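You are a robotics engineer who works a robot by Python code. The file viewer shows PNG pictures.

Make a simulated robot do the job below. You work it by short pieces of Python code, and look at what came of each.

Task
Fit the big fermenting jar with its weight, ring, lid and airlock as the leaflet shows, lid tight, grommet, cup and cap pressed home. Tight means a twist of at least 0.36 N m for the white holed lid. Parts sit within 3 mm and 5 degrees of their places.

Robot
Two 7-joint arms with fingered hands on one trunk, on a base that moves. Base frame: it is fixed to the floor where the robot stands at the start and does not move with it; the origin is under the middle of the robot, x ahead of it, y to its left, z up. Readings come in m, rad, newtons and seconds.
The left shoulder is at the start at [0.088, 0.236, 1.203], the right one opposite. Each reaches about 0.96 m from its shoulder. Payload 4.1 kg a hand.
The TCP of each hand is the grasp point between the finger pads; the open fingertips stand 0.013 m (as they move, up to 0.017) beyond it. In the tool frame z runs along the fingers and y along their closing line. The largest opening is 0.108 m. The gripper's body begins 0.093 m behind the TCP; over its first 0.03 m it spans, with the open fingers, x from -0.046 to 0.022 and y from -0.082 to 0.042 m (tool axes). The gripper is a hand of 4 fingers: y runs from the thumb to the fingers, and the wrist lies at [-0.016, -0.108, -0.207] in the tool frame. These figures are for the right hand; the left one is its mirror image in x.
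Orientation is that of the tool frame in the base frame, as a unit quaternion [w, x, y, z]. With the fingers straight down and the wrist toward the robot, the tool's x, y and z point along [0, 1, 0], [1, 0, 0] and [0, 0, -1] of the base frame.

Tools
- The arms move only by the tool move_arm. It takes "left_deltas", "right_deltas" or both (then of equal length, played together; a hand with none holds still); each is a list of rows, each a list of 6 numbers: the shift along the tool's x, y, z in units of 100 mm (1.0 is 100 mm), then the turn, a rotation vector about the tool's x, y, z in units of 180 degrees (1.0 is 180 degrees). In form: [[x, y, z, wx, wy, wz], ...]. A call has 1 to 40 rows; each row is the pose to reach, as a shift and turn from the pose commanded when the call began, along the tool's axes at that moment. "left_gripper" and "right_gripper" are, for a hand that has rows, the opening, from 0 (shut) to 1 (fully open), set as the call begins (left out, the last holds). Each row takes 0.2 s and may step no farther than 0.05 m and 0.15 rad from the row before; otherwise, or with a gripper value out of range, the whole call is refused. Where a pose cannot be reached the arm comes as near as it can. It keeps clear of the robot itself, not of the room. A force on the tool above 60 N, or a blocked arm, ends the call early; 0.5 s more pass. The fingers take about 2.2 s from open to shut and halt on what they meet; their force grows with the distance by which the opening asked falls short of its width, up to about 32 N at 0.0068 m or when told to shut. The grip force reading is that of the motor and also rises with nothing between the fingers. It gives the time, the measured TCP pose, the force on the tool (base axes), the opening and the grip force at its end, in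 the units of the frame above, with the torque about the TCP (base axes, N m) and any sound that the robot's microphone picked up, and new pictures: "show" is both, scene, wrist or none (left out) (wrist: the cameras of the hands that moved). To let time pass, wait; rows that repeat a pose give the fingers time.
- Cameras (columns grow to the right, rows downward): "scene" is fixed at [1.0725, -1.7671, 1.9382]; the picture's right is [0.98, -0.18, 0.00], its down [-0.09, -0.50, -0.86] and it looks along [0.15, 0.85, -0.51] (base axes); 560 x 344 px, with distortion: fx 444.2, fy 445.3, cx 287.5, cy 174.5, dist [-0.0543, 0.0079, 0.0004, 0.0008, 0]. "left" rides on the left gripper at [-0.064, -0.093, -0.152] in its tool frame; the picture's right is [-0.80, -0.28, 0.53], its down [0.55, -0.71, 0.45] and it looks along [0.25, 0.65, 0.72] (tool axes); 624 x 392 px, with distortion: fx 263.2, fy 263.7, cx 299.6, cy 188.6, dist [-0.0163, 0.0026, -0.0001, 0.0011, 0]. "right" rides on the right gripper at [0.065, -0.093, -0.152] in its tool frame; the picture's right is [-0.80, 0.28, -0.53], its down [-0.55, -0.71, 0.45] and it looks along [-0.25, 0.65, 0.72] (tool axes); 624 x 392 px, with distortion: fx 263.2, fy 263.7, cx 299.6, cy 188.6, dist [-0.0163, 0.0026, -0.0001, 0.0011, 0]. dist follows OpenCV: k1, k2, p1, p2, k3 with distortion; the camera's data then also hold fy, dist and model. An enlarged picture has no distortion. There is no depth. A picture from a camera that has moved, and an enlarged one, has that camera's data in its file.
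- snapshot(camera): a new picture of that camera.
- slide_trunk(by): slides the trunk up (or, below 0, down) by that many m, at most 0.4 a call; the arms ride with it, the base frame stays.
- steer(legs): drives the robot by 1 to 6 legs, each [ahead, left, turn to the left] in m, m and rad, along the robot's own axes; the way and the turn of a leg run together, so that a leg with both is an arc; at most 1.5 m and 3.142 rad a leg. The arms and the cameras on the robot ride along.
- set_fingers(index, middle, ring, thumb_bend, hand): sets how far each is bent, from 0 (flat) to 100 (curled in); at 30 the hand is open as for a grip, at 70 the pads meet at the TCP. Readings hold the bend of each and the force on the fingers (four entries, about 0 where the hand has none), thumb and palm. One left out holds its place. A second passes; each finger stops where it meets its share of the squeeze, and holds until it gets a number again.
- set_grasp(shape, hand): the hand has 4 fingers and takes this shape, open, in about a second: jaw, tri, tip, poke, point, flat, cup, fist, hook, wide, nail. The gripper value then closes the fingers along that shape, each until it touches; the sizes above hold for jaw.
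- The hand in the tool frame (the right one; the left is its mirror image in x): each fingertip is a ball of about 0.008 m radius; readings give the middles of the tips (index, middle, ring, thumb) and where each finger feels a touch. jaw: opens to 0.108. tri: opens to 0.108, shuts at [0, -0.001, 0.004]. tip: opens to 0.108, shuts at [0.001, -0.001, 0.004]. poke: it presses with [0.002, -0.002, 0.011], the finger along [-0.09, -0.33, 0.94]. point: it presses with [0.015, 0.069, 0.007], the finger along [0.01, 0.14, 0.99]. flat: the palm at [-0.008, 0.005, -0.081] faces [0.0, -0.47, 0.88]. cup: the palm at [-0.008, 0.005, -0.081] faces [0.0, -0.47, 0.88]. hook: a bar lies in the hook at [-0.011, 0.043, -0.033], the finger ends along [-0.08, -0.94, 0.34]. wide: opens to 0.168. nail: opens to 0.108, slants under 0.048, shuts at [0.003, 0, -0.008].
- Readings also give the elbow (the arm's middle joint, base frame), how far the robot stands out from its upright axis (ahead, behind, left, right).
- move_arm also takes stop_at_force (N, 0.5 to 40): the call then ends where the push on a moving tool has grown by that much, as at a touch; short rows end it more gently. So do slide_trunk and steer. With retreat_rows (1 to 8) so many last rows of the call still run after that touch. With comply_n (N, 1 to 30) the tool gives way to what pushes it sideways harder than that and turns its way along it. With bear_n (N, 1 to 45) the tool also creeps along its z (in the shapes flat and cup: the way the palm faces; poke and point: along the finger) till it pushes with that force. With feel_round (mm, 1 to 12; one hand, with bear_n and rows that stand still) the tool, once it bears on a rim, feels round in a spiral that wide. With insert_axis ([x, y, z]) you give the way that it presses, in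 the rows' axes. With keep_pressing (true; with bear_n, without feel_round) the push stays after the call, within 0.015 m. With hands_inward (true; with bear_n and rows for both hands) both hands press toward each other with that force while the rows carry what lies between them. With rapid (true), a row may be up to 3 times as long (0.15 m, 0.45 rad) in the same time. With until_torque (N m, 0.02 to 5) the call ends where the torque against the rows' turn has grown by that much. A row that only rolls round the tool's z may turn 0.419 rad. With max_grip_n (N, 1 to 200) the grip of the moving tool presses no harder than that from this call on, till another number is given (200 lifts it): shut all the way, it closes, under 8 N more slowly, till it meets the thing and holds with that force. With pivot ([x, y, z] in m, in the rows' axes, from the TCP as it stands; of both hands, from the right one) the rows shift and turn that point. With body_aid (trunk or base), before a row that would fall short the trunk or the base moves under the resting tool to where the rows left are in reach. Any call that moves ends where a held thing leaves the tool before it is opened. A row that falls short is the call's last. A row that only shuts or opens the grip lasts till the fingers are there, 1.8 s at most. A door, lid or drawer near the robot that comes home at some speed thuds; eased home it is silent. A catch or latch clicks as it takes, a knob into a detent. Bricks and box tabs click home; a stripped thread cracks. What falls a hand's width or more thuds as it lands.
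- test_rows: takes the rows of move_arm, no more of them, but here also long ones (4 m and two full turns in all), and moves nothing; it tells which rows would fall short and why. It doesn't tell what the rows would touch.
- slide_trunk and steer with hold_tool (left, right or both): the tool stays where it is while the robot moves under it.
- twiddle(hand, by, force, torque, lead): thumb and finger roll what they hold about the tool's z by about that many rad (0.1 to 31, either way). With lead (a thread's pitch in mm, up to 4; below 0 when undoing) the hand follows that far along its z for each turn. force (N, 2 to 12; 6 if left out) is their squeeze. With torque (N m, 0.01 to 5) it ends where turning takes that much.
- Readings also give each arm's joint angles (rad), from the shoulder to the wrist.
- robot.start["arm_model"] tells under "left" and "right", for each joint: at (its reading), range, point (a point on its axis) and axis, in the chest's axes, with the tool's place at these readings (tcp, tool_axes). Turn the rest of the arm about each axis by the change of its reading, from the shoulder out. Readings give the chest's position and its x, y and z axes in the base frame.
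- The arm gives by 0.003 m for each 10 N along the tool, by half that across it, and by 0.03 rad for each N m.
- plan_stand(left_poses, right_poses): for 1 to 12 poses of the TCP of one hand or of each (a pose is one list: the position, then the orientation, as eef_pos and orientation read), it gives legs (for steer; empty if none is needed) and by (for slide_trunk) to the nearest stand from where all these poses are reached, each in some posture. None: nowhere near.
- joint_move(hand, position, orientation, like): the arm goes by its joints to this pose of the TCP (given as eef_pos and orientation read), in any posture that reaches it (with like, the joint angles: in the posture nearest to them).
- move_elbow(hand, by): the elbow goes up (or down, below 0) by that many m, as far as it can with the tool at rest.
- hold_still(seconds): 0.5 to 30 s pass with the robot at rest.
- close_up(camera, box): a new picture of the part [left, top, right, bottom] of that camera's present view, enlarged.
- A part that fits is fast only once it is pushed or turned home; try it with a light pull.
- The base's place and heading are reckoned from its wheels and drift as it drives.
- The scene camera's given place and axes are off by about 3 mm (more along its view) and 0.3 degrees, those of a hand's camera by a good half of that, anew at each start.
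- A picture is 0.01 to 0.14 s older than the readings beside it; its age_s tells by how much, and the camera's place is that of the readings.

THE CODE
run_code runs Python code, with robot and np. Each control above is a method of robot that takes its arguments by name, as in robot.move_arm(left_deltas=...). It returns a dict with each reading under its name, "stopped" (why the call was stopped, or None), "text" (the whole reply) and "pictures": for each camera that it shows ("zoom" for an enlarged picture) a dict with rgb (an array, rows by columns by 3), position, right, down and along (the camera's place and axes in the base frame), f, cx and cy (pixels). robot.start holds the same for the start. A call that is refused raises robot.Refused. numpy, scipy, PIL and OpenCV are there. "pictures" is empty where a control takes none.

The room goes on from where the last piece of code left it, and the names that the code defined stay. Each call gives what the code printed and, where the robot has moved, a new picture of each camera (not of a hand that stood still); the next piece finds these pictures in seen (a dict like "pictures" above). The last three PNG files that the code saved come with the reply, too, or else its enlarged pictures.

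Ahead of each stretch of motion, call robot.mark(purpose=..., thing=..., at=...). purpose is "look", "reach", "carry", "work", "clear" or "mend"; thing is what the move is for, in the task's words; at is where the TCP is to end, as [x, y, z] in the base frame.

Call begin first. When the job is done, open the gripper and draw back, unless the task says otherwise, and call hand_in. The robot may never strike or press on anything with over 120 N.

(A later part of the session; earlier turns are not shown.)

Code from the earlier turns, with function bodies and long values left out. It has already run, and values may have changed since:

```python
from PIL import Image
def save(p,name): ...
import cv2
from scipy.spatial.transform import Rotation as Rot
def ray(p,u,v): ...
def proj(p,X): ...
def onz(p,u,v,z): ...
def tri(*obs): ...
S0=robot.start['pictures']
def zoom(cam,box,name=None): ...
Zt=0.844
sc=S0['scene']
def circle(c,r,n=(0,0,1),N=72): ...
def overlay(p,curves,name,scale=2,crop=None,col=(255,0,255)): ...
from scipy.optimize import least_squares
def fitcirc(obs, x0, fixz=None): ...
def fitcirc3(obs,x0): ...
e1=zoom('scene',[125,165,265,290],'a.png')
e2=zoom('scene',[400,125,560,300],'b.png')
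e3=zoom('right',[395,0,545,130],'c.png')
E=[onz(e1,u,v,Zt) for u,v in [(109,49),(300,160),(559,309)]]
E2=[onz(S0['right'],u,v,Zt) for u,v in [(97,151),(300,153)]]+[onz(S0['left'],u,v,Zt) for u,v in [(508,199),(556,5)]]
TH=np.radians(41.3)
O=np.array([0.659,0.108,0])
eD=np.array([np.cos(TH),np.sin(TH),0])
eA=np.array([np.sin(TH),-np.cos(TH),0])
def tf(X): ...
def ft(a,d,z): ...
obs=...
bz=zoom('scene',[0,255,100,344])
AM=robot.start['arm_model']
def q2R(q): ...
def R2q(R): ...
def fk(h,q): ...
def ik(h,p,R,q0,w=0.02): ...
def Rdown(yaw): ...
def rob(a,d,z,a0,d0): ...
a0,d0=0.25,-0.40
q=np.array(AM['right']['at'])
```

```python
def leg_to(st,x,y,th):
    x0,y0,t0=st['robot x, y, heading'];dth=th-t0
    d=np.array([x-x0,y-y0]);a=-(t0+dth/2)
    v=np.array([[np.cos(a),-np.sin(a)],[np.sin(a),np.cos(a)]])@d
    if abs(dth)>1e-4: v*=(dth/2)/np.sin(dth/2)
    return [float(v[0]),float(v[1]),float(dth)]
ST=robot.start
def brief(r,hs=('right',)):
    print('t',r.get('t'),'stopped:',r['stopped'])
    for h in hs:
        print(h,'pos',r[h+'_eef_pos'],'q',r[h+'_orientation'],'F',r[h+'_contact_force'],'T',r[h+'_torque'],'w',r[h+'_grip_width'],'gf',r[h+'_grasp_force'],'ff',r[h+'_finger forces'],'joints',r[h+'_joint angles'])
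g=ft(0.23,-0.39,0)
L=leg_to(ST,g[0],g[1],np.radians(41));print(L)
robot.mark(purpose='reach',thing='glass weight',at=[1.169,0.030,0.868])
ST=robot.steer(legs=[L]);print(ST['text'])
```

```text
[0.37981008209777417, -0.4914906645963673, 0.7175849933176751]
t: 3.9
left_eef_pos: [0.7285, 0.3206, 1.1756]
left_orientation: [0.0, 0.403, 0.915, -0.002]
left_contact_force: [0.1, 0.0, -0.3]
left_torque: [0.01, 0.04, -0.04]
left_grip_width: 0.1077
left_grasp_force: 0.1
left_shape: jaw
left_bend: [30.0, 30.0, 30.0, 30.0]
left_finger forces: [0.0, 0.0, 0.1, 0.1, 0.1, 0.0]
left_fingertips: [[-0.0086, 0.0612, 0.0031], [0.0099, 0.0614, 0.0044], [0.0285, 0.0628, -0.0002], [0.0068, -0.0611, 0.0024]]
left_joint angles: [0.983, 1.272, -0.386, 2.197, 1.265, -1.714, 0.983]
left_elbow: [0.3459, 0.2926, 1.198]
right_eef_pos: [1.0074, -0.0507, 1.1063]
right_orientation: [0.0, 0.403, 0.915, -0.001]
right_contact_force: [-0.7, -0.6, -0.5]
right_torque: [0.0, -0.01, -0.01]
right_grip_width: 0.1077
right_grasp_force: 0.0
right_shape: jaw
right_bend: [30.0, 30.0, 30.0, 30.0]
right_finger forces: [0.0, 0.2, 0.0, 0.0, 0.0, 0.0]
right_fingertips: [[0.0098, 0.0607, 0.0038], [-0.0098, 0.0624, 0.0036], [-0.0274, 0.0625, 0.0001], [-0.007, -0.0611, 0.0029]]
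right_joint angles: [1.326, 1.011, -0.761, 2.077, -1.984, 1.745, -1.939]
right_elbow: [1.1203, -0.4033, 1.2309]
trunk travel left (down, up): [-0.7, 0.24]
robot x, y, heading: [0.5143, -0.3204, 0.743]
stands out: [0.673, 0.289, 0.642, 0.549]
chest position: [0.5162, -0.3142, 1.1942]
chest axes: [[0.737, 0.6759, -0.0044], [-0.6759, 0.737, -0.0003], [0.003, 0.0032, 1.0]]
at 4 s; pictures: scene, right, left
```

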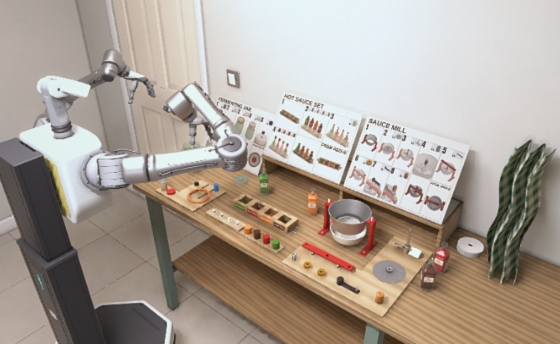

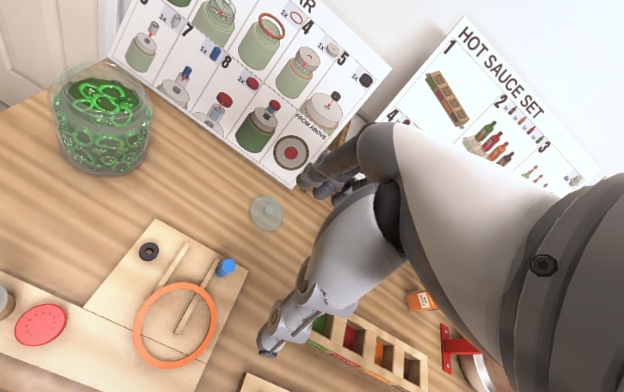

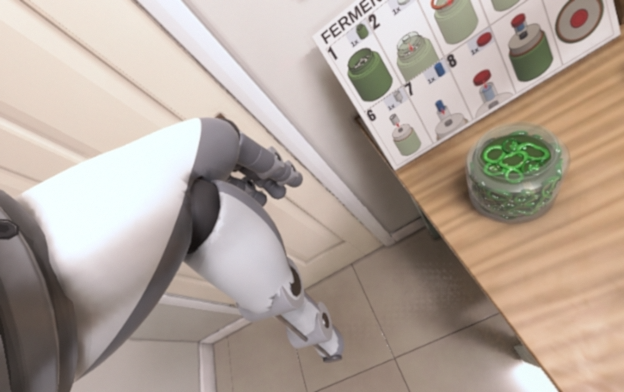

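```python
P1=dict(seen)
j1r=zoom('right',[35,52,170,182],'a.png')
j1l=zoom('left',[458,118,578,226],'b.png')
lf=zoom('right',[105,0,390,190],'c.png')
```

```text
at 4 s; pictures: a.png, b.png, c.png
```

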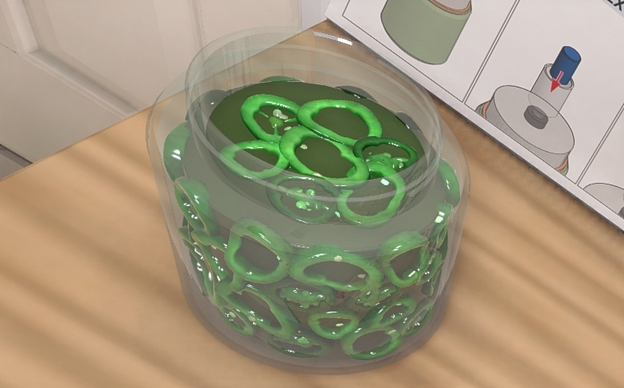

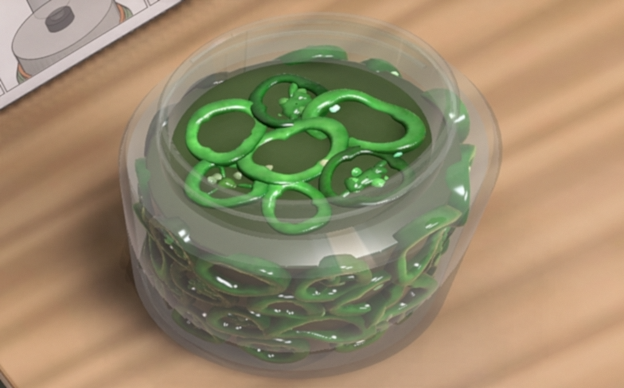

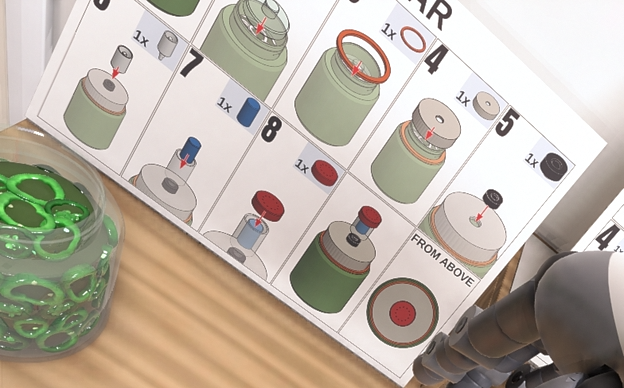

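```python
w1r=zoom('right',[236,188,298,238],'a.png')
r1r=zoom('right',[120,272,235,378],'b.png')
g1r=zoom('right',[125,235,245,290],'c.png')
```

```text
at 4 s; pictures: a.png, b.png, c.png
```

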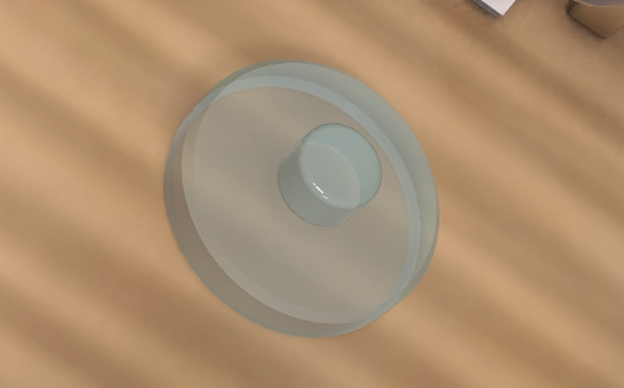

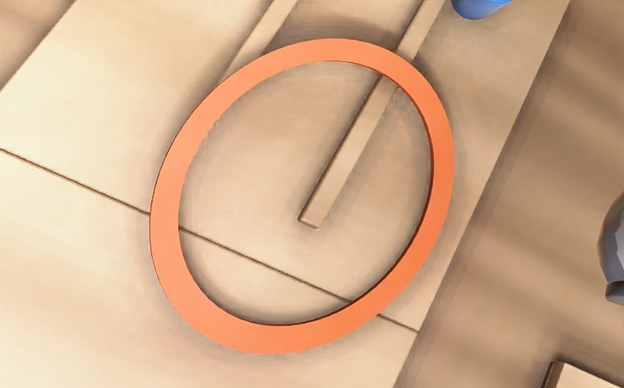

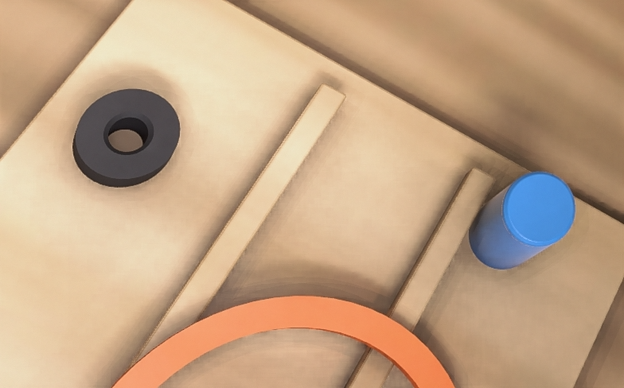

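```python
print('knob',fitcirc([(w1r,[(335,123),(365,135),(382,172),(370,203),(345,208),(310,185),(300,150)])],[1.168,0.03,0.868,0.01],fixz=0.8685))
print('grom',onz(g1r,127,132,0.864),'cup',onz(g1r,539,209,0.883),'rail2 end',onz(r1r,309,222,0.8565),'rail1 far',onz(g1r,334,90,0.856))
def enh(p,name,scale=2,crop=None,clip=3.0,grid=50):
    im=np.asarray(p['rgb']).astype(np.uint8)
    lab=cv2.cvtColor(im,cv2.COLOR_RGB2LAB);lab[...,0]=cv2.createCLAHE(clip,(4,4)).apply(lab[...,0]);im=cv2.cvtColor(lab,cv2.COLOR_LAB2RGB)
    q=dict(p);q['rgb']=im
    im=cv2.resize(im,None,fx=scale,fy=scale,interpolation=cv2.INTER_CUBIC)
    Image.fromarray(im).save(name);return q
j1r=zoom('right',[55,56,150,132]);j1l=zoom('left',[474,119,562,187])
e_r=enh(j1r,'a.png');e_l=enh(j1l,'b.png')
```

```text
knob (array([1.161 , 0.0427, 0.8685, 0.0108]), array([-0.1,  0.2, -0.3,  0.2,  0. , -0.2,  0.1]))
grom [0.9588 0.0288 0.864 ] cup [ 1.0469 -0.028   0.883 ] rail2 end [ 0.9652 -0.0819  0.8565] rail1 far [1.0123 0.0267 0.856 ]
at 4 s; pictures: a.png, b.png
```

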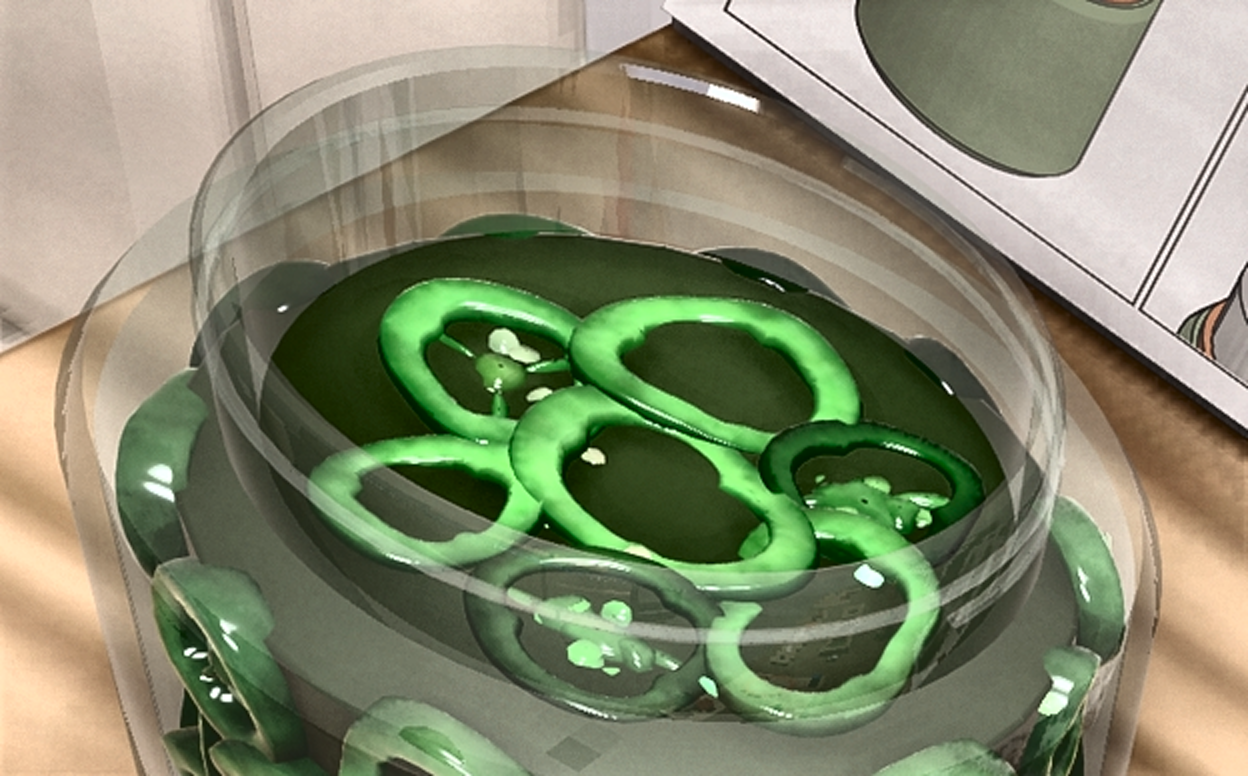

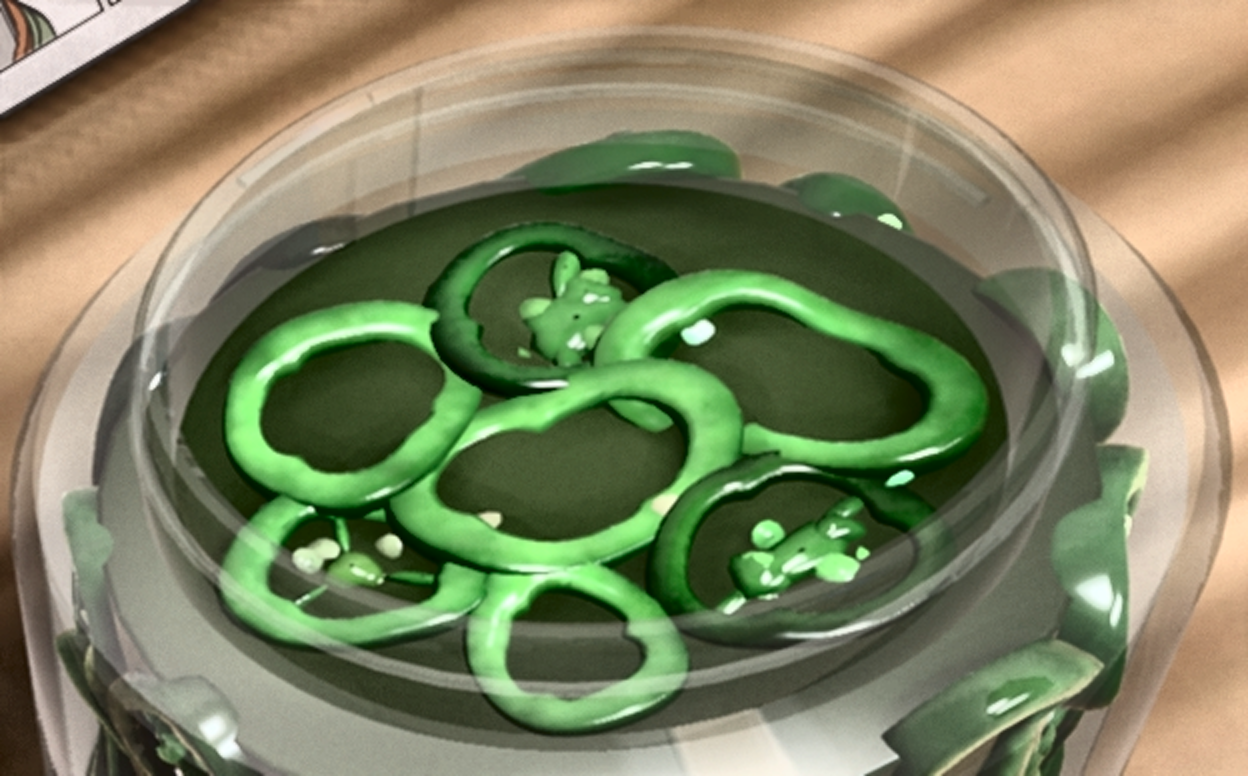

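```python
def h2(L,s=2): return [((u+.5)/s-.5,(v+.5)/s-.5) for u,v in L]
rim_r=h2([(205,180),(240,125),(330,72),(420,50),(500,45),(580,50),(1030,300),(1058,370)])
rim_l=h2([(140,295),(190,210),(270,135),(400,65),(520,35),(620,27),(760,40),(900,85),(1000,150),(1070,230),(1095,300)])
print('rim outer',fitcirc([(j1r,rim_r),(j1l,rim_l)],[0.945,0.21,0.976,0.041]))
in_r=h2([(420,500),(540,545),(700,572),(850,566),(960,525),(300,410)])
in_l=h2([(250,525),(380,595),(560,623),(760,600),(900,545),(1000,450)])
print('rim inner near',fitcirc([(j1r,in_r),(j1l,in_l)],[0.945,0.21,0.976,0.041]))
for n,a,b in [('seed1',(594,456),(489,519)),('seed2',(637,551),(665,503)),('seed3',(586,654),(837,567)),('seed4',(616,612),(767,533)),('seed5',(539,395),(390,545)),('c',(501,366),(352,568))]:
    print(n,tri((j1r,*h2([a])[0]),(j1l,*h2([b])[0])))
sh_r=h2([(56,410),(80,310),(140,235),(1120,440),(1155,530)])
sh_l=h2([(12,490),(40,375),(100,285),(1130,245),(1195,330),(1230,440)])
print('shoulder',fitcirc([(j1r,sh_r),(j1l,sh_l)],[0.945,0.21,0.955,0.055]))
```

```text
rim outer (array([0.9413, 0.2082, 0.9685, 0.0408]), array([-0.5, -0.1, -0. ,  0.1,  0.1,  0.1, -0.3, -0.3,  0. , -0.1,  0.1,
        0.6,  0.4,  0.1, -0.5, -0.7, -0.5,  0.4,  1. ]))
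rim inner near (array([0.9406, 0.2074, 0.9705, 0.0383]), array([ 0.4, -0. , -0.4, -0. ,  0.2, -0.3, -0.1,  0. , -0.1,  0.2,  0.5,
       -0.4]))
seed1 (array([0.9353, 0.214 , 0.9373]), [0.0004, 0.0004])
seed2 (array([0.9369, 0.1982, 0.9387]), [0.0005, 0.0005])
seed3 (array([0.9294, 0.183 , 0.9379]), [0.0006, 0.0006])
seed4 (array([0.9334, 0.1891, 0.9383]), [0.0005, 0.0005])
seed5 (array([0.9313, 0.2231, 0.9374]), [0.0003, 0.0003])
c (array([0.928 , 0.2267, 0.9379]), [0.0005, 0.0005])
shoulder (array([0.9415, 0.2076, 0.9407, 0.0548]), array([-0.4, -0.2,  0.1, -0.2, -0.4,  0.2,  0.2,  0.2, -0.1,  0.1,  0.4]))
at 4 s; pictures: none, as the robot has not moved
```

```python
from scipy.interpolate import CubicSpline, PchipInterpolator
from scipy.spatial.transform import Slerp
def pose(h,st=None):
    st=st or ST
    return np.array(st[h+'_eef_pos'],float),q2R(np.array(st[h+'_orientation'],float))
def row_of(p0,R0,p,R):
    return [float(x) for x in np.r_[R0.T@(p-p0)*10,Rot.from_matrix(R0.T@R).as_rotvec()/np.pi]]
def path(h,wps,step=0.035,rstep=0.11,n=None,ease=True,p0R0=None):
    """smooth path through waypoints [(p,R)] -> list of absolute poses"""
    p0,R0=p0R0 or pose(h)
    P=[p0]+[np.array(w[0],float) for w in wps];Rs=[R0]
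    for w in wps: Rs.append(w[1] if w[1] is not None else Rs[-1])
    seg=[max(np.linalg.norm(P[i+1]-P[i])/step,Rot.from_matrix(Rs[i].T@Rs[i+1]).magnitude()/rstep,1e-3) for i in range(len(wps))]
    s=np.r_[0,np.cumsum(seg)]
    N=n or int(np.ceil(s[-1]*(1.15 if ease else 1)))+(1 if ease else 0)
    u=np.arange(1,N+1)/N
    if ease: u=0.55*u+0.45*(3*u**2-2*u**3)
    t=np.minimum(u*s[-1],s[-1])
    pp=PchipInterpolator(s,np.array(P))(t) if len(P)>2 else P[0]+np.outer(t/s[-1],P[1]-P[0])
    rr=Slerp(s,Rot.from_matrix(np.array(Rs)))(t).as_matrix()
    return list(zip(pp,rr))
def rows(h,poses):
    p0,R0=pose(h);return [row_of(p0,R0,p,R) for p,R in poses]
def go(h,wps,grip=None,step=0.035,rstep=0.11,n=None,ease=True,test=False,**kw):
    global ST
    rw=rows(h,path(h,wps,step,rstep,n,ease))
    a={h+'_deltas':rw}
    if test: 
        r=robot.test_rows(**a);print(len(rw),r['text']);return r
    if grip is not None: a[h+'_gripper']=float(grip)
    ST=robot.move_arm(**a,**kw);brief(ST,(h,));return ST
JAR=np.array([0.9412,0.2078,0.970]);WT=np.array([1.161,0.0427,0.8685])
HD=0.743
ST=robot.set_grasp(shape='tri',hand='right');print(ST['right_fingertips'],ST['right_bend'],ST['right_grip_width'])
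go('right',[(WT+[0,0,0.06],Rdown(HD+0.15))],test=True);
```

```text
[[0.0103, 0.0617, 0.0044], [-0.0098, 0.0624, 0.0036], [-0.0266, -0.0067, -0.0549], [-0.007, -0.0611, 0.0029]] [30.0, 30.0, 92.0, 31.0] 0.1054
10 every row is in reach
right fingertips at the last pose, as now bent (base frame): [[1.191, 0.096, 0.925], [1.207, 0.084, 0.925], [1.177, 0.02, 0.984], [1.128, -0.01, 0.927]]
at 5 s; pictures: scene
```

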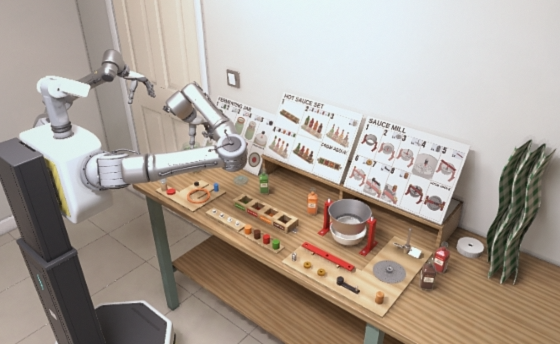

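```python
robot.mark(purpose='reach',thing='glass weight',at=WT.tolist())
RW=Rdown(HD+0.15)
go('right',[(WT+[-0.02,-0.015,0.10],RW),(WT+[0,0,0.04],RW)],grip=0.42);print(ST['right_fingertips'])
w2=zoom('right',[215,190,385,330],'a.png')
```

```text
t 8.2 stopped: None
right pos [1.1613, 0.0419, 0.9086] q [0.0, 0.333, 0.943, -0.001] F [-0.2, -0.1, 0.2] T [-0.01, -0.01, 0.01] w 0.0464 gf 0.1 ff [0.1, 0.0, 0.0, 0.0, 0.0, 0.0] joints [1.059, 0.864, -0.908, 1.496, -2.208, 1.145, -2.468]
[[0.0096, 0.0307, 0.0039], [-0.0094, 0.0306, 0.0041], [-0.0272, -0.0079, -0.06], [-0.0024, -0.0306, 0.0023]]
at 8 s; pictures: scene, right, a.png
```

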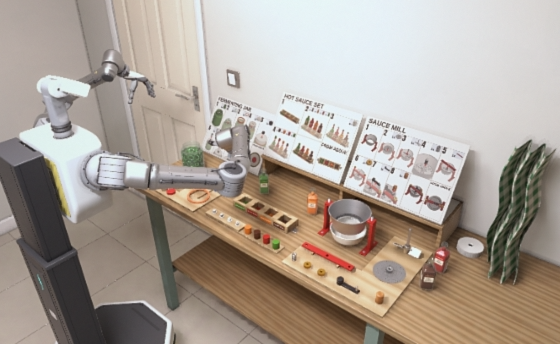

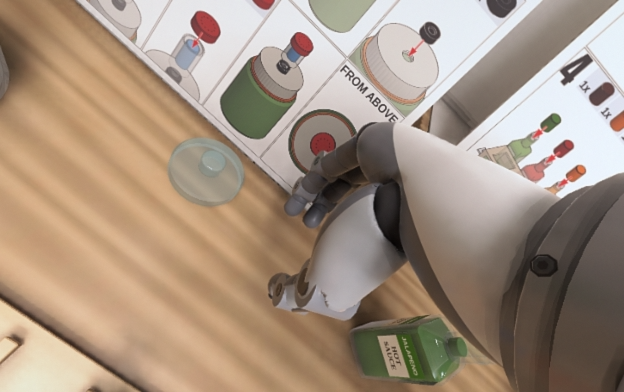

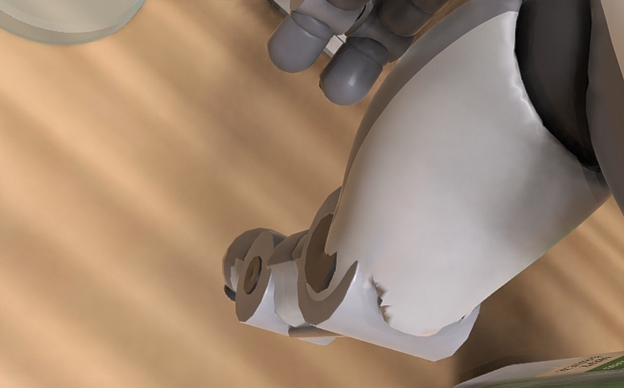

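```python
print(ST['text'])
p=seen['right'];print({a:b for a,b in p.items() if a!='rgb'})
print(onz(p,213,160,0.8685),proj(p,WT))
print({a:b for a,b in w1r.items() if a!='rgb'});print({a:b for a,b in P1['right'].items() if a!='rgb'})
print(onz(P1['right'],271,208,0.8685))
a=zoom('scene',[215,110,295,210],'a.png')
b=zoom('right',[150,120,270,220],'b.png')
```

```text
t: 8.2
left_eef_pos: [0.7267, 0.3215, 1.177]
left_orientation: [0.001, 0.403, 0.915, -0.001]
left_contact_force: [-0.8, 0.6, -0.1]
left_torque: [0.0, 0.0, 0.01]
left_grip_width: 0.1077
left_grasp_force: 0.0
left_shape: jaw
left_bend: [30.0, 30.0, 30.0, 30.0]
left_finger forces: [0.0, 0.0, 0.0, 0.1, 0.1, 0.1]
left_fingertips: [[-0.0086, 0.0612, 0.0031], [0.0099, 0.0614, 0.0044], [0.0285, 0.0628, -0.0002], [0.0068, -0.0611, 0.0024]]
left_joint angles: [0.981, 1.272, -0.384, 2.199, 1.265, -1.714, 0.984]
left_elbow: [0.3476, 0.2907, 1.2001]
right_eef_pos: [1.1613, 0.0419, 0.9086]
right_orientation: [0.0, 0.333, 0.943, -0.001]
right_contact_force: [-0.2, -0.1, 0.2]
right_torque: [-0.01, -0.01, 0.01]
right_grip_width: 0.0464
right_grasp_force: 0.1
right_shape: tri
right_bend: [54.0, 53.0, 95.0, 52.0]
right_finger forces: [0.1, 0.0, 0.0, 0.0, 0.0, 0.0]
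right_fingertips: [[0.0096, 0.0307, 0.0039], [-0.0094, 0.0306, 0.0041], [-0.0272, -0.0079, -0.06], [-0.0024, -0.0306, 0.0023]]
right_joint angles: [1.059, 0.864, -0.908, 1.496, -2.208, 1.145, -2.468]
right_elbow: [1.1074, -0.3883, 1.1174]
right joints allow a turn about the tool's z of: [2.443, -0.349]
trunk travel left (down, up): [-0.7, 0.24]
robot x, y, heading: [0.5142, -0.3204, 0.743]
stands out: [0.793, 0.289, 0.643, 0.536]
chest position: [0.5157, -0.3143, 1.1933]
chest axes: [[0.737, 0.6759, -0.0043], [-0.6759, 0.737, -0.0005], [0.0028, 0.0032, 1.0]]
{'position': array([1.0539, 0.0101, 1.0602]), 'right': array([ 0.8003, -0.2788,  0.5308]), 'down': array([-0.0146, -0.8941, -0.4476]), 'along': array([ 0.5993,  0.3505, -0.7197]), 'f': 263.2, 'cx': 299.6, 'cy': 188.6, 'fy': 263.7, 'dist': array([-0.0163,  0.0026, -0.0001,  0.0011,  0.    ]), 'model': 'radial', 'age_s': 0.026}
[1.1302 0.1324 0.8685] [[268.7029 256.5117]]
{'position': array([ 0.8963, -0.0662,  1.2579]), 'right': array([ 0.7481, -0.396 ,  0.5326]), 'down': array([-0.1501, -0.8827, -0.4454]), 'along': array([ 0.6465,  0.2532, -0.7197]), 'f': 2045.2, 'cx': 566.1, 'cy': 4.6, 'age_s': 0.028}
{'position': array([ 0.8963, -0.0662,  1.2579]), 'right': array([ 0.7481, -0.396 ,  0.5326]), 'down': array([-0.1501, -0.8827, -0.4454]), 'along': array([ 0.6465,  0.2532, -0.7197]), 'f': 263.2, 'cx': 299.6, 'cy': 188.6, 'fy': 263.7, 'dist': array([-0.0163,  0.0026, -0.0001,  0.0011,  0.    ]), 'model': 'radial', 'age_s': 0.028}
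[1.1625 0.0449 0.8685]
at 8 s; pictures: a.png, b.png
```

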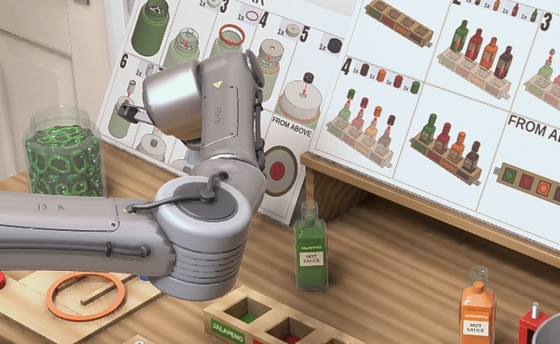

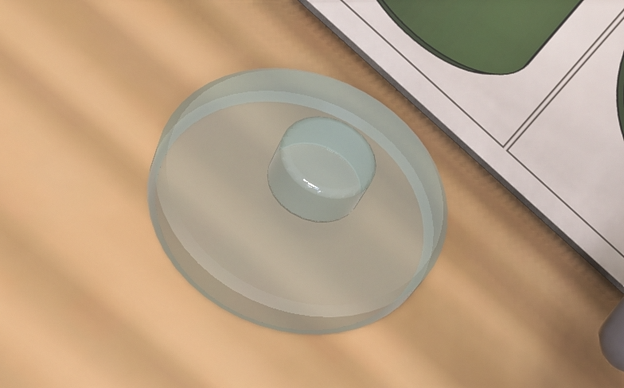

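```python
p=seen['right']
print('rail1 far now',onz(p,14,340,0.856),'before [1.0123 0.0267]')
print('leaflet cap dot',tri((p,322,144),(P1['right'],291,152)))
print('knob',fitcirc([(b,[(325,116),(360,128),(376,162),(365,190),(335,197),(300,183),(281,150),(295,125)])],[1.13,0.13,0.868,0.01],fixz=0.8685))
print('disc bottom',fitcirc([(b,[(149,200),(170,262),(235,318),(320,334),(390,315)])],[1.13,0.13,0.845,0.034],fixz=0.844))
print('disc top',fitcirc([(b,[(175,108),(220,78),(280,69),(360,90),(425,150),(447,210)])],[1.13,0.13,0.845,0.034],fixz=0.856))
sl=robot.snapshot(camera='left')['pictures']['left'];save(sl,'a.png')
print('jar in left',proj(sl,JAR),'weight in left',proj(sl,[1.13,0.132,0.868]))
b2=zoom('right',[150,120,270,220],'b.png')
print(tf([1.13,0.132,0.868]))
```

```text
rail1 far now [1.0151 0.0277 0.856 ] before [1.0123 0.0267]
leaflet cap dot (array([1.2461, 0.1462, 0.8894]), [0.0009, 0.0009])
knob (array([1.1316, 0.1325, 0.8685, 0.0107]), array([-0.1,  0.7, -0.4, -0. , -0. ,  0.2,  0.2, -0.5]))
disc bottom (array([1.1315, 0.1324, 0.844 , 0.0332]), array([-0.1,  0.1,  0.3, -0.4,  0.2]))
disc top (array([1.1305, 0.1314, 0.856 , 0.0332]), array([ 0.1, -0.1, -0.1,  0.3, -0.2,  0.1]))
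jar in left [[514.39   146.3766]] weight in left [[579.3768  81.8674]]
[0.2928 0.3697 0.868 ]
at 8 s; pictures: a.png, b.png
```

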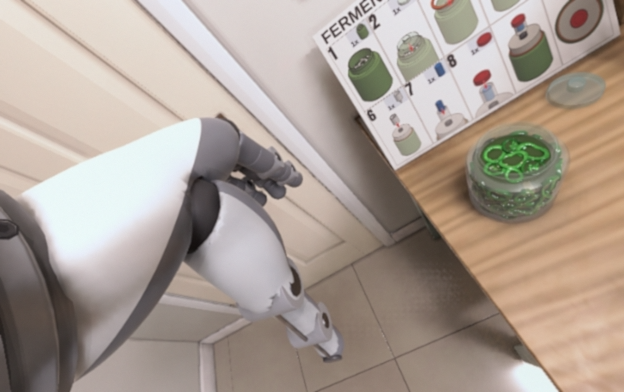

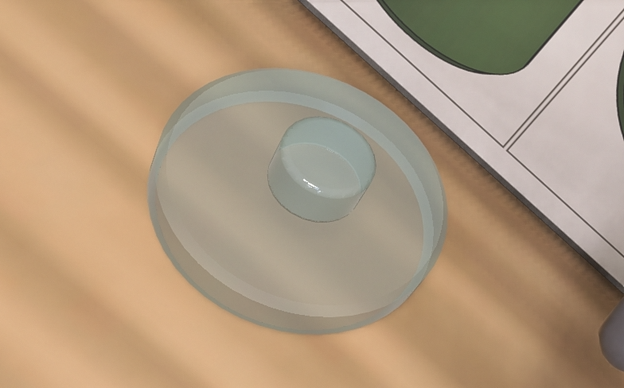

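```python
wl2=zoom('left',[540,62,614,116],'a.png')
print('leaflet edge',[tf(onz(p,u,v,0.844)) for u,v in [(133,52),(210,122),(285,190)]])
print(proj(wl2,[1.131,0.132,0.8685]))
```

```text
leaflet edge [array([0.1541, 0.423 , 0.844 ]), array([0.2552, 0.4218, 0.844 ]), array([0.3615, 0.4206, 0.844 ])]
[[329.3793 138.5633]]
at 8 s; pictures: a.png
```

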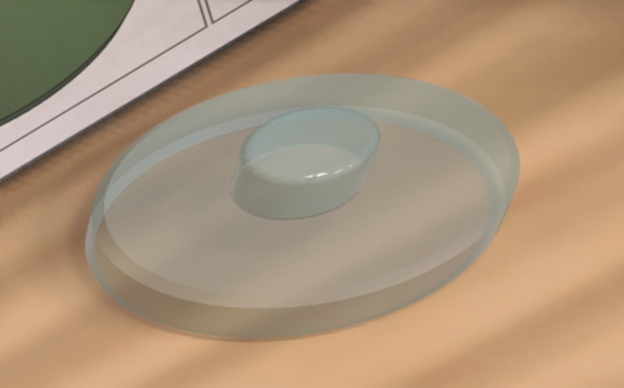

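```python
print(tri((b,328,156),(wl2,311,146)))
pp,RR=pose('right');tips=pp+np.array(ST['right_fingertips'])@RR.T
w3=zoom('right',[260,175,345,240])
def sph(p,c,r):
    return circle(c,r,np.array(c)-p['position'])
overlay(w3,[sph(w3,t,0.008) for t in tips[:2]],'a.png')
```

```text
(array([1.1322, 0.1344, 0.8655]), [0.0001, 0.0001])
at 8 s; pictures: a.png
```

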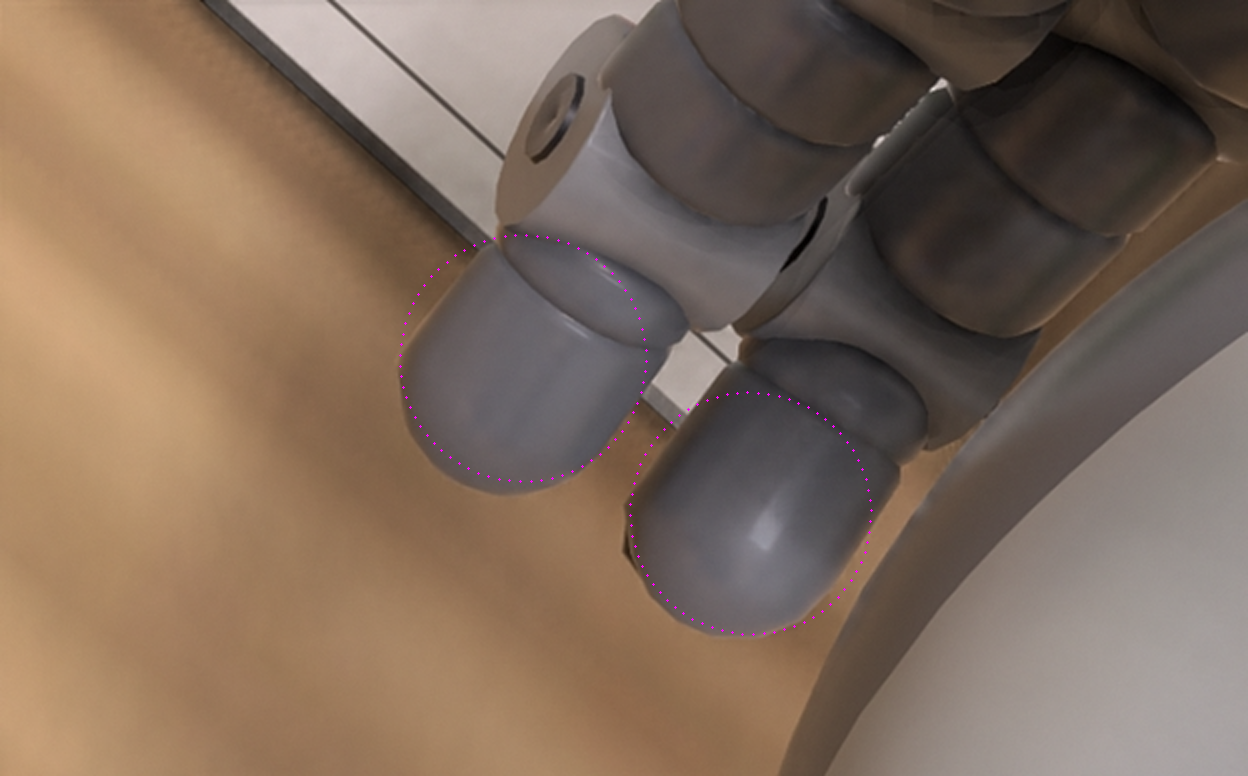

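```python
WT=np.array([1.1316,0.1330,0.8675])
robot.mark(purpose='reach',thing='glass weight',at=WT.tolist())
go('right',[(WT+[0.003,-0.01,0.038],RW),(WT+[0,0,0.018],RW)])
w2=zoom('right',[225,190,345,300],'a.png')
overlay(w2,[circle(WT,0.0108),circle(WT-[0,0,0.0235],0.0333)],'a.png')
```

```text
t 9.7 stopped: None
right pos [1.132, 0.1332, 0.8867] q [0.0, 0.333, 0.943, -0.001] F [1.1, -0.6, -0.3] T [0.02, 0.01, -0.01] w 0.0463 gf 0.0 ff [0.1, 0.0, 0.0, 0.0, 0.1, 0.0] joints [1.14, 0.63, -0.944, 1.271, -2.297, 1.138, -2.45]
at 10 s; pictures: scene, right, a.png
```

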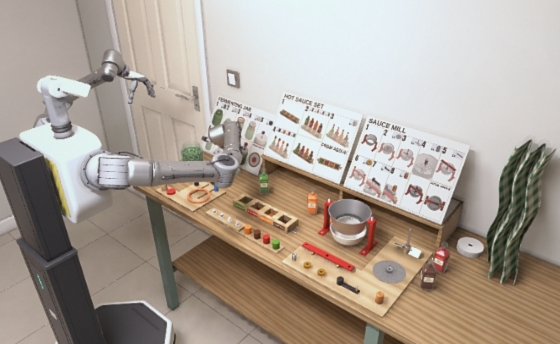

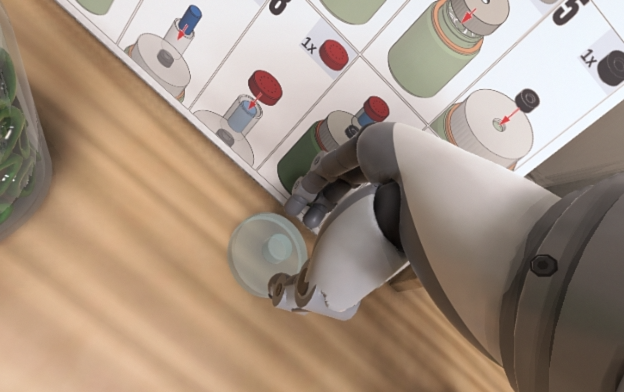

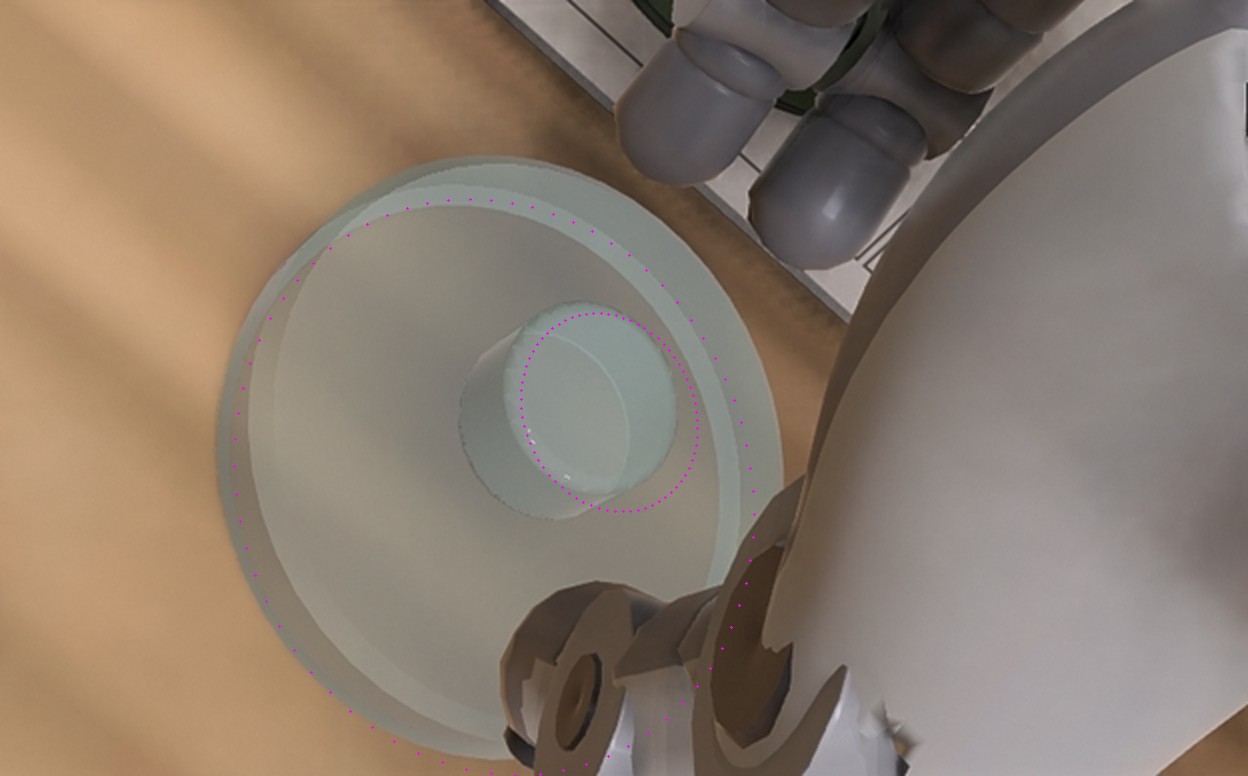

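```python
print(tri((w2,295,198),(b,328,156)),tri((w2,295,198),(wl2,311,146)), onz(w2,295,198,0.867))
WT=onz(w2,295,198,0.867)
go('right',[(WT+[0,0,0.0005],RW)],n=3,stop_at_force=3)
```

```text
(array([1.133 , 0.136 , 0.8624]), [0.0003, 0.0003]) (array([1.1291, 0.1348, 0.8686]), [0.0003, 0.0003]) [1.1298 0.1349 0.867 ]
t 10.8 stopped: None
right pos [1.1299, 0.1359, 0.8671] q [-0.001, 0.332, 0.943, -0.001] F [1.1, 0.1, 0.3] T [0.0, 0.02, 0.01] w 0.0463 gf 0.0 ff [0.0, 0.4, 0.0, 0.0, 0.0, 0.0] joints [1.124, 0.611, -0.958, 1.248, -2.314, 1.107, -2.445]
at 11 s; pictures: scene, right
```

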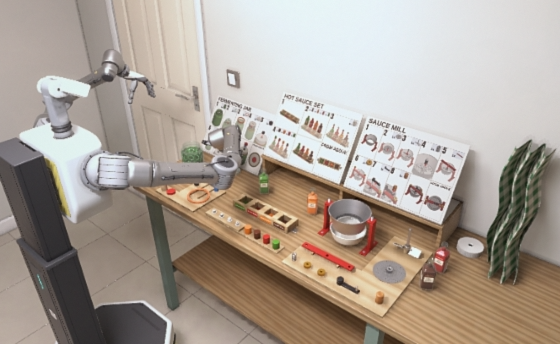

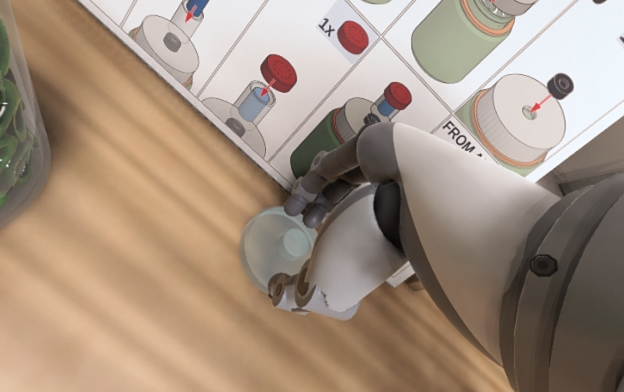

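```python
def grip(h,g,n=1,**kw):
    global ST
    ST=robot.move_arm(**{h+'_deltas':[[0,0,0,0,0,0]]*n,h+'_gripper':float(g)},**kw);brief(ST,(h,));print(ST[h+'_fingertips']);return ST
grip('right',0,max_grip_n=14)
w2=zoom('right',[225,190,345,300],'a.png')
```

```text
t 12.7 stopped: None
right pos [1.1301, 0.1357, 0.8673] q [0.0, 0.333, 0.943, -0.001] F [-0.6, -0.9, 0.0] T [0.01, 0.01, 0.02] w 0.0155 gf 14.1 ff [3.5, 3.5, 0.1, 0.0, 7.7, 0.0] joints [1.124, 0.611, -0.958, 1.248, -2.314, 1.107, -2.445]
[[0.0089, 0.0137, 0.0039], [-0.0103, 0.0163, 0.0039], [-0.027, -0.0067, -0.0619], [0.0008, -0.0152, 0.0029]]
at 13 s; pictures: scene, right, a.png
```

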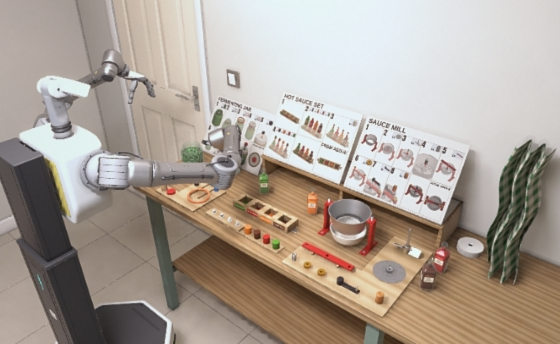

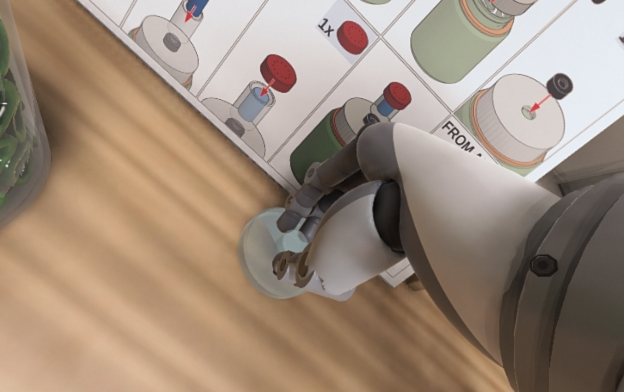

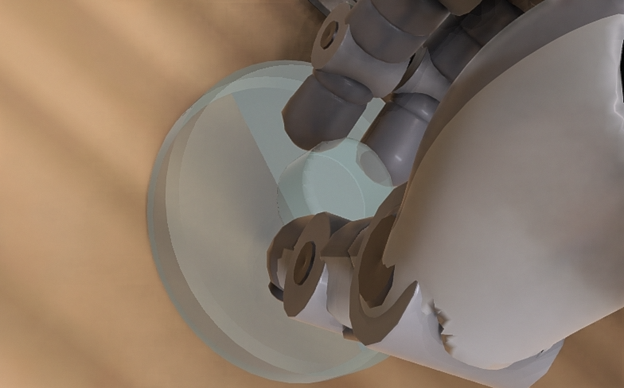

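```python
def circum(T):
    T=np.array(T)[:,:2];A=2*(T[1:]-T[0]);bb=(T[1:]**2).sum(1)-(T[0]**2).sum();c=np.linalg.lstsq(A,bb,rcond=None)[0];return c,np.linalg.norm(T[0]-c)
T=np.array(ST['right_fingertips']);c,r=circum(T[[0,1,3]]);print(c,r)
off=np.array([c[0],c[1],0])
RJ=Rdown(HD+0.25)
tgt=JAR-RJ@off
robot.mark(purpose='carry',thing='glass weight',at=[tgt[0],tgt[1],0.959])
p0,_=pose('right')
go('right',[(p0+[-0.004,-0.004,0.05],RW),(p0*0.7+tgt*0.3+[0,0,0.115],RW),(tgt*0.85+p0*0.15+[0,0,0.068],RJ),(tgt+[0,0,0.036],RJ)],step=0.028)
ha=zoom('right',[195,175,345,320]);hl=zoom('left',[468,100,568,195])
pp,RR=pose('right');wc=pp+RR@off
cur=[circle(JAR,0.0383),circle(wc-[0,0,0.0233],0.0333)]
overlay(ha,cur,'a.png');overlay(hl,cur,'b.png')
```

```text
[-0.0026  0.0013] 0.01686110011020545
t 16.0 stopped: None
right pos [0.9362, 0.206, 1.0058] q [0.002, 0.283, 0.959, 0.002] F [0.3, 0.0, -0.4] T [0.0, 0.01, 0.04] w 0.0145 gf 13.8 ff [5.3, 6.7, 0.1, 0.1, 12.4, 0.1] joints [1.396, 0.407, -0.96, 1.426, -2.285, 1.449, -2.21]
at 16 s; pictures: scene, right, a.png, b.png
```

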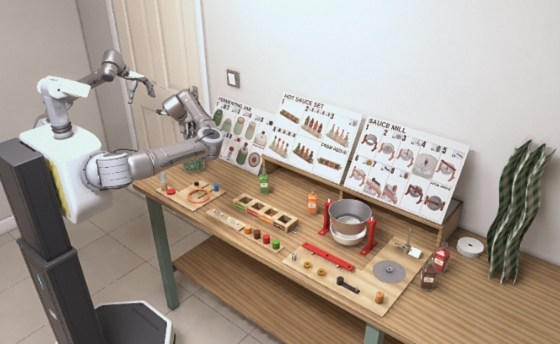

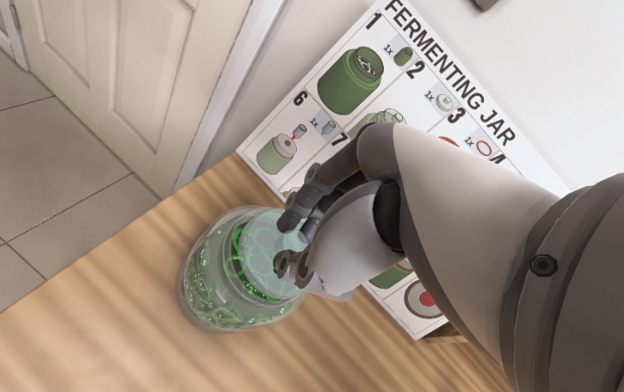

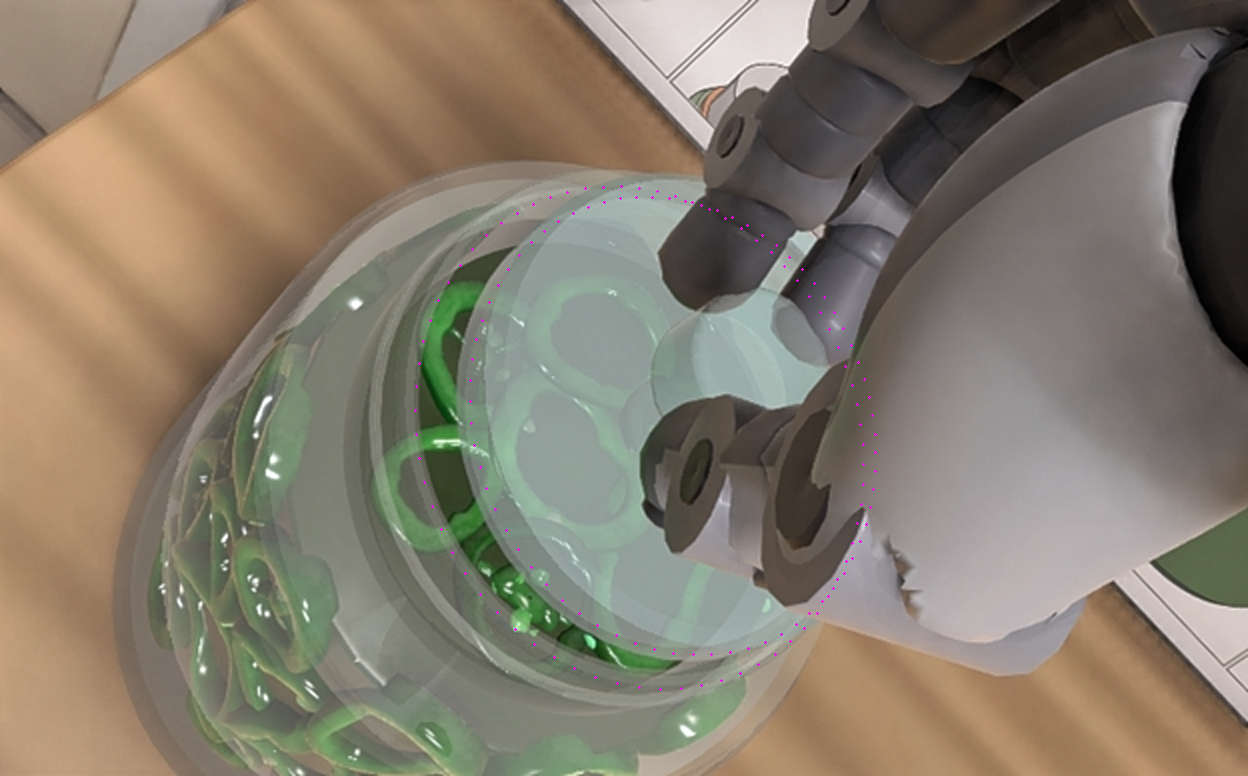

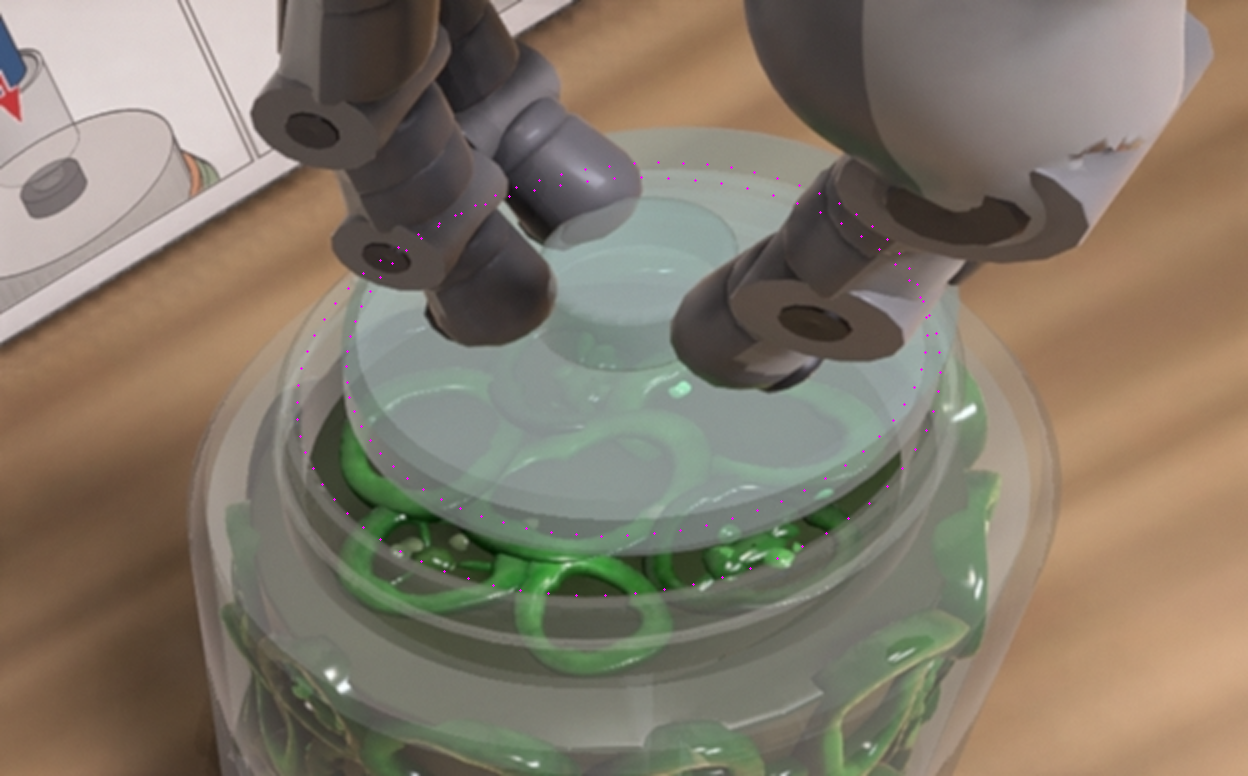

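```python
jr_=h2([(421,380),(428,460),(470,548),(545,622),(620,662),(680,672)]);jl_=h2([(311,465),(345,520),(420,567),(500,590),(600,596),(700,582),(800,548),(880,490)])
print('jar',fitcirc([(ha,jr_),(hl,jl_)],[0.941,0.208,0.97,0.038]))
wr_=h2([(463,380),(475,460),(520,555),(590,625),(670,655),(740,655),(490,280),(560,210)]);wl_=h2([(343,380),(380,470),(470,530),(600,556),(720,540),(850,480),(935,380)])
print('weight bottom',fitcirc([(ha,wr_),(hl,wl_)],[0.941,0.208,0.982,0.033]))
print(wc)
```

```text
jar (array([0.9419, 0.2092, 0.9667, 0.0372]), array([-0.2, -0.6, -1.4, -1.8, -0.8,  0.2, -0.5,  0.3,  0.4,  0.3,  0.3,
        0.6,  1.4,  1.8]))
weight bottom (array([0.939 , 0.206 , 0.9806, 0.0341]), array([-0.6, -1.4, -1.4, -0.9, -0.6,  0.1, -0.1,  0.5, -0.7, -0. ,  0.8,
        1.4,  1.1,  0.7,  1.2]))
[0.9391 0.2057 1.0058]
at 16 s; pictures: none, as the robot has not moved
```

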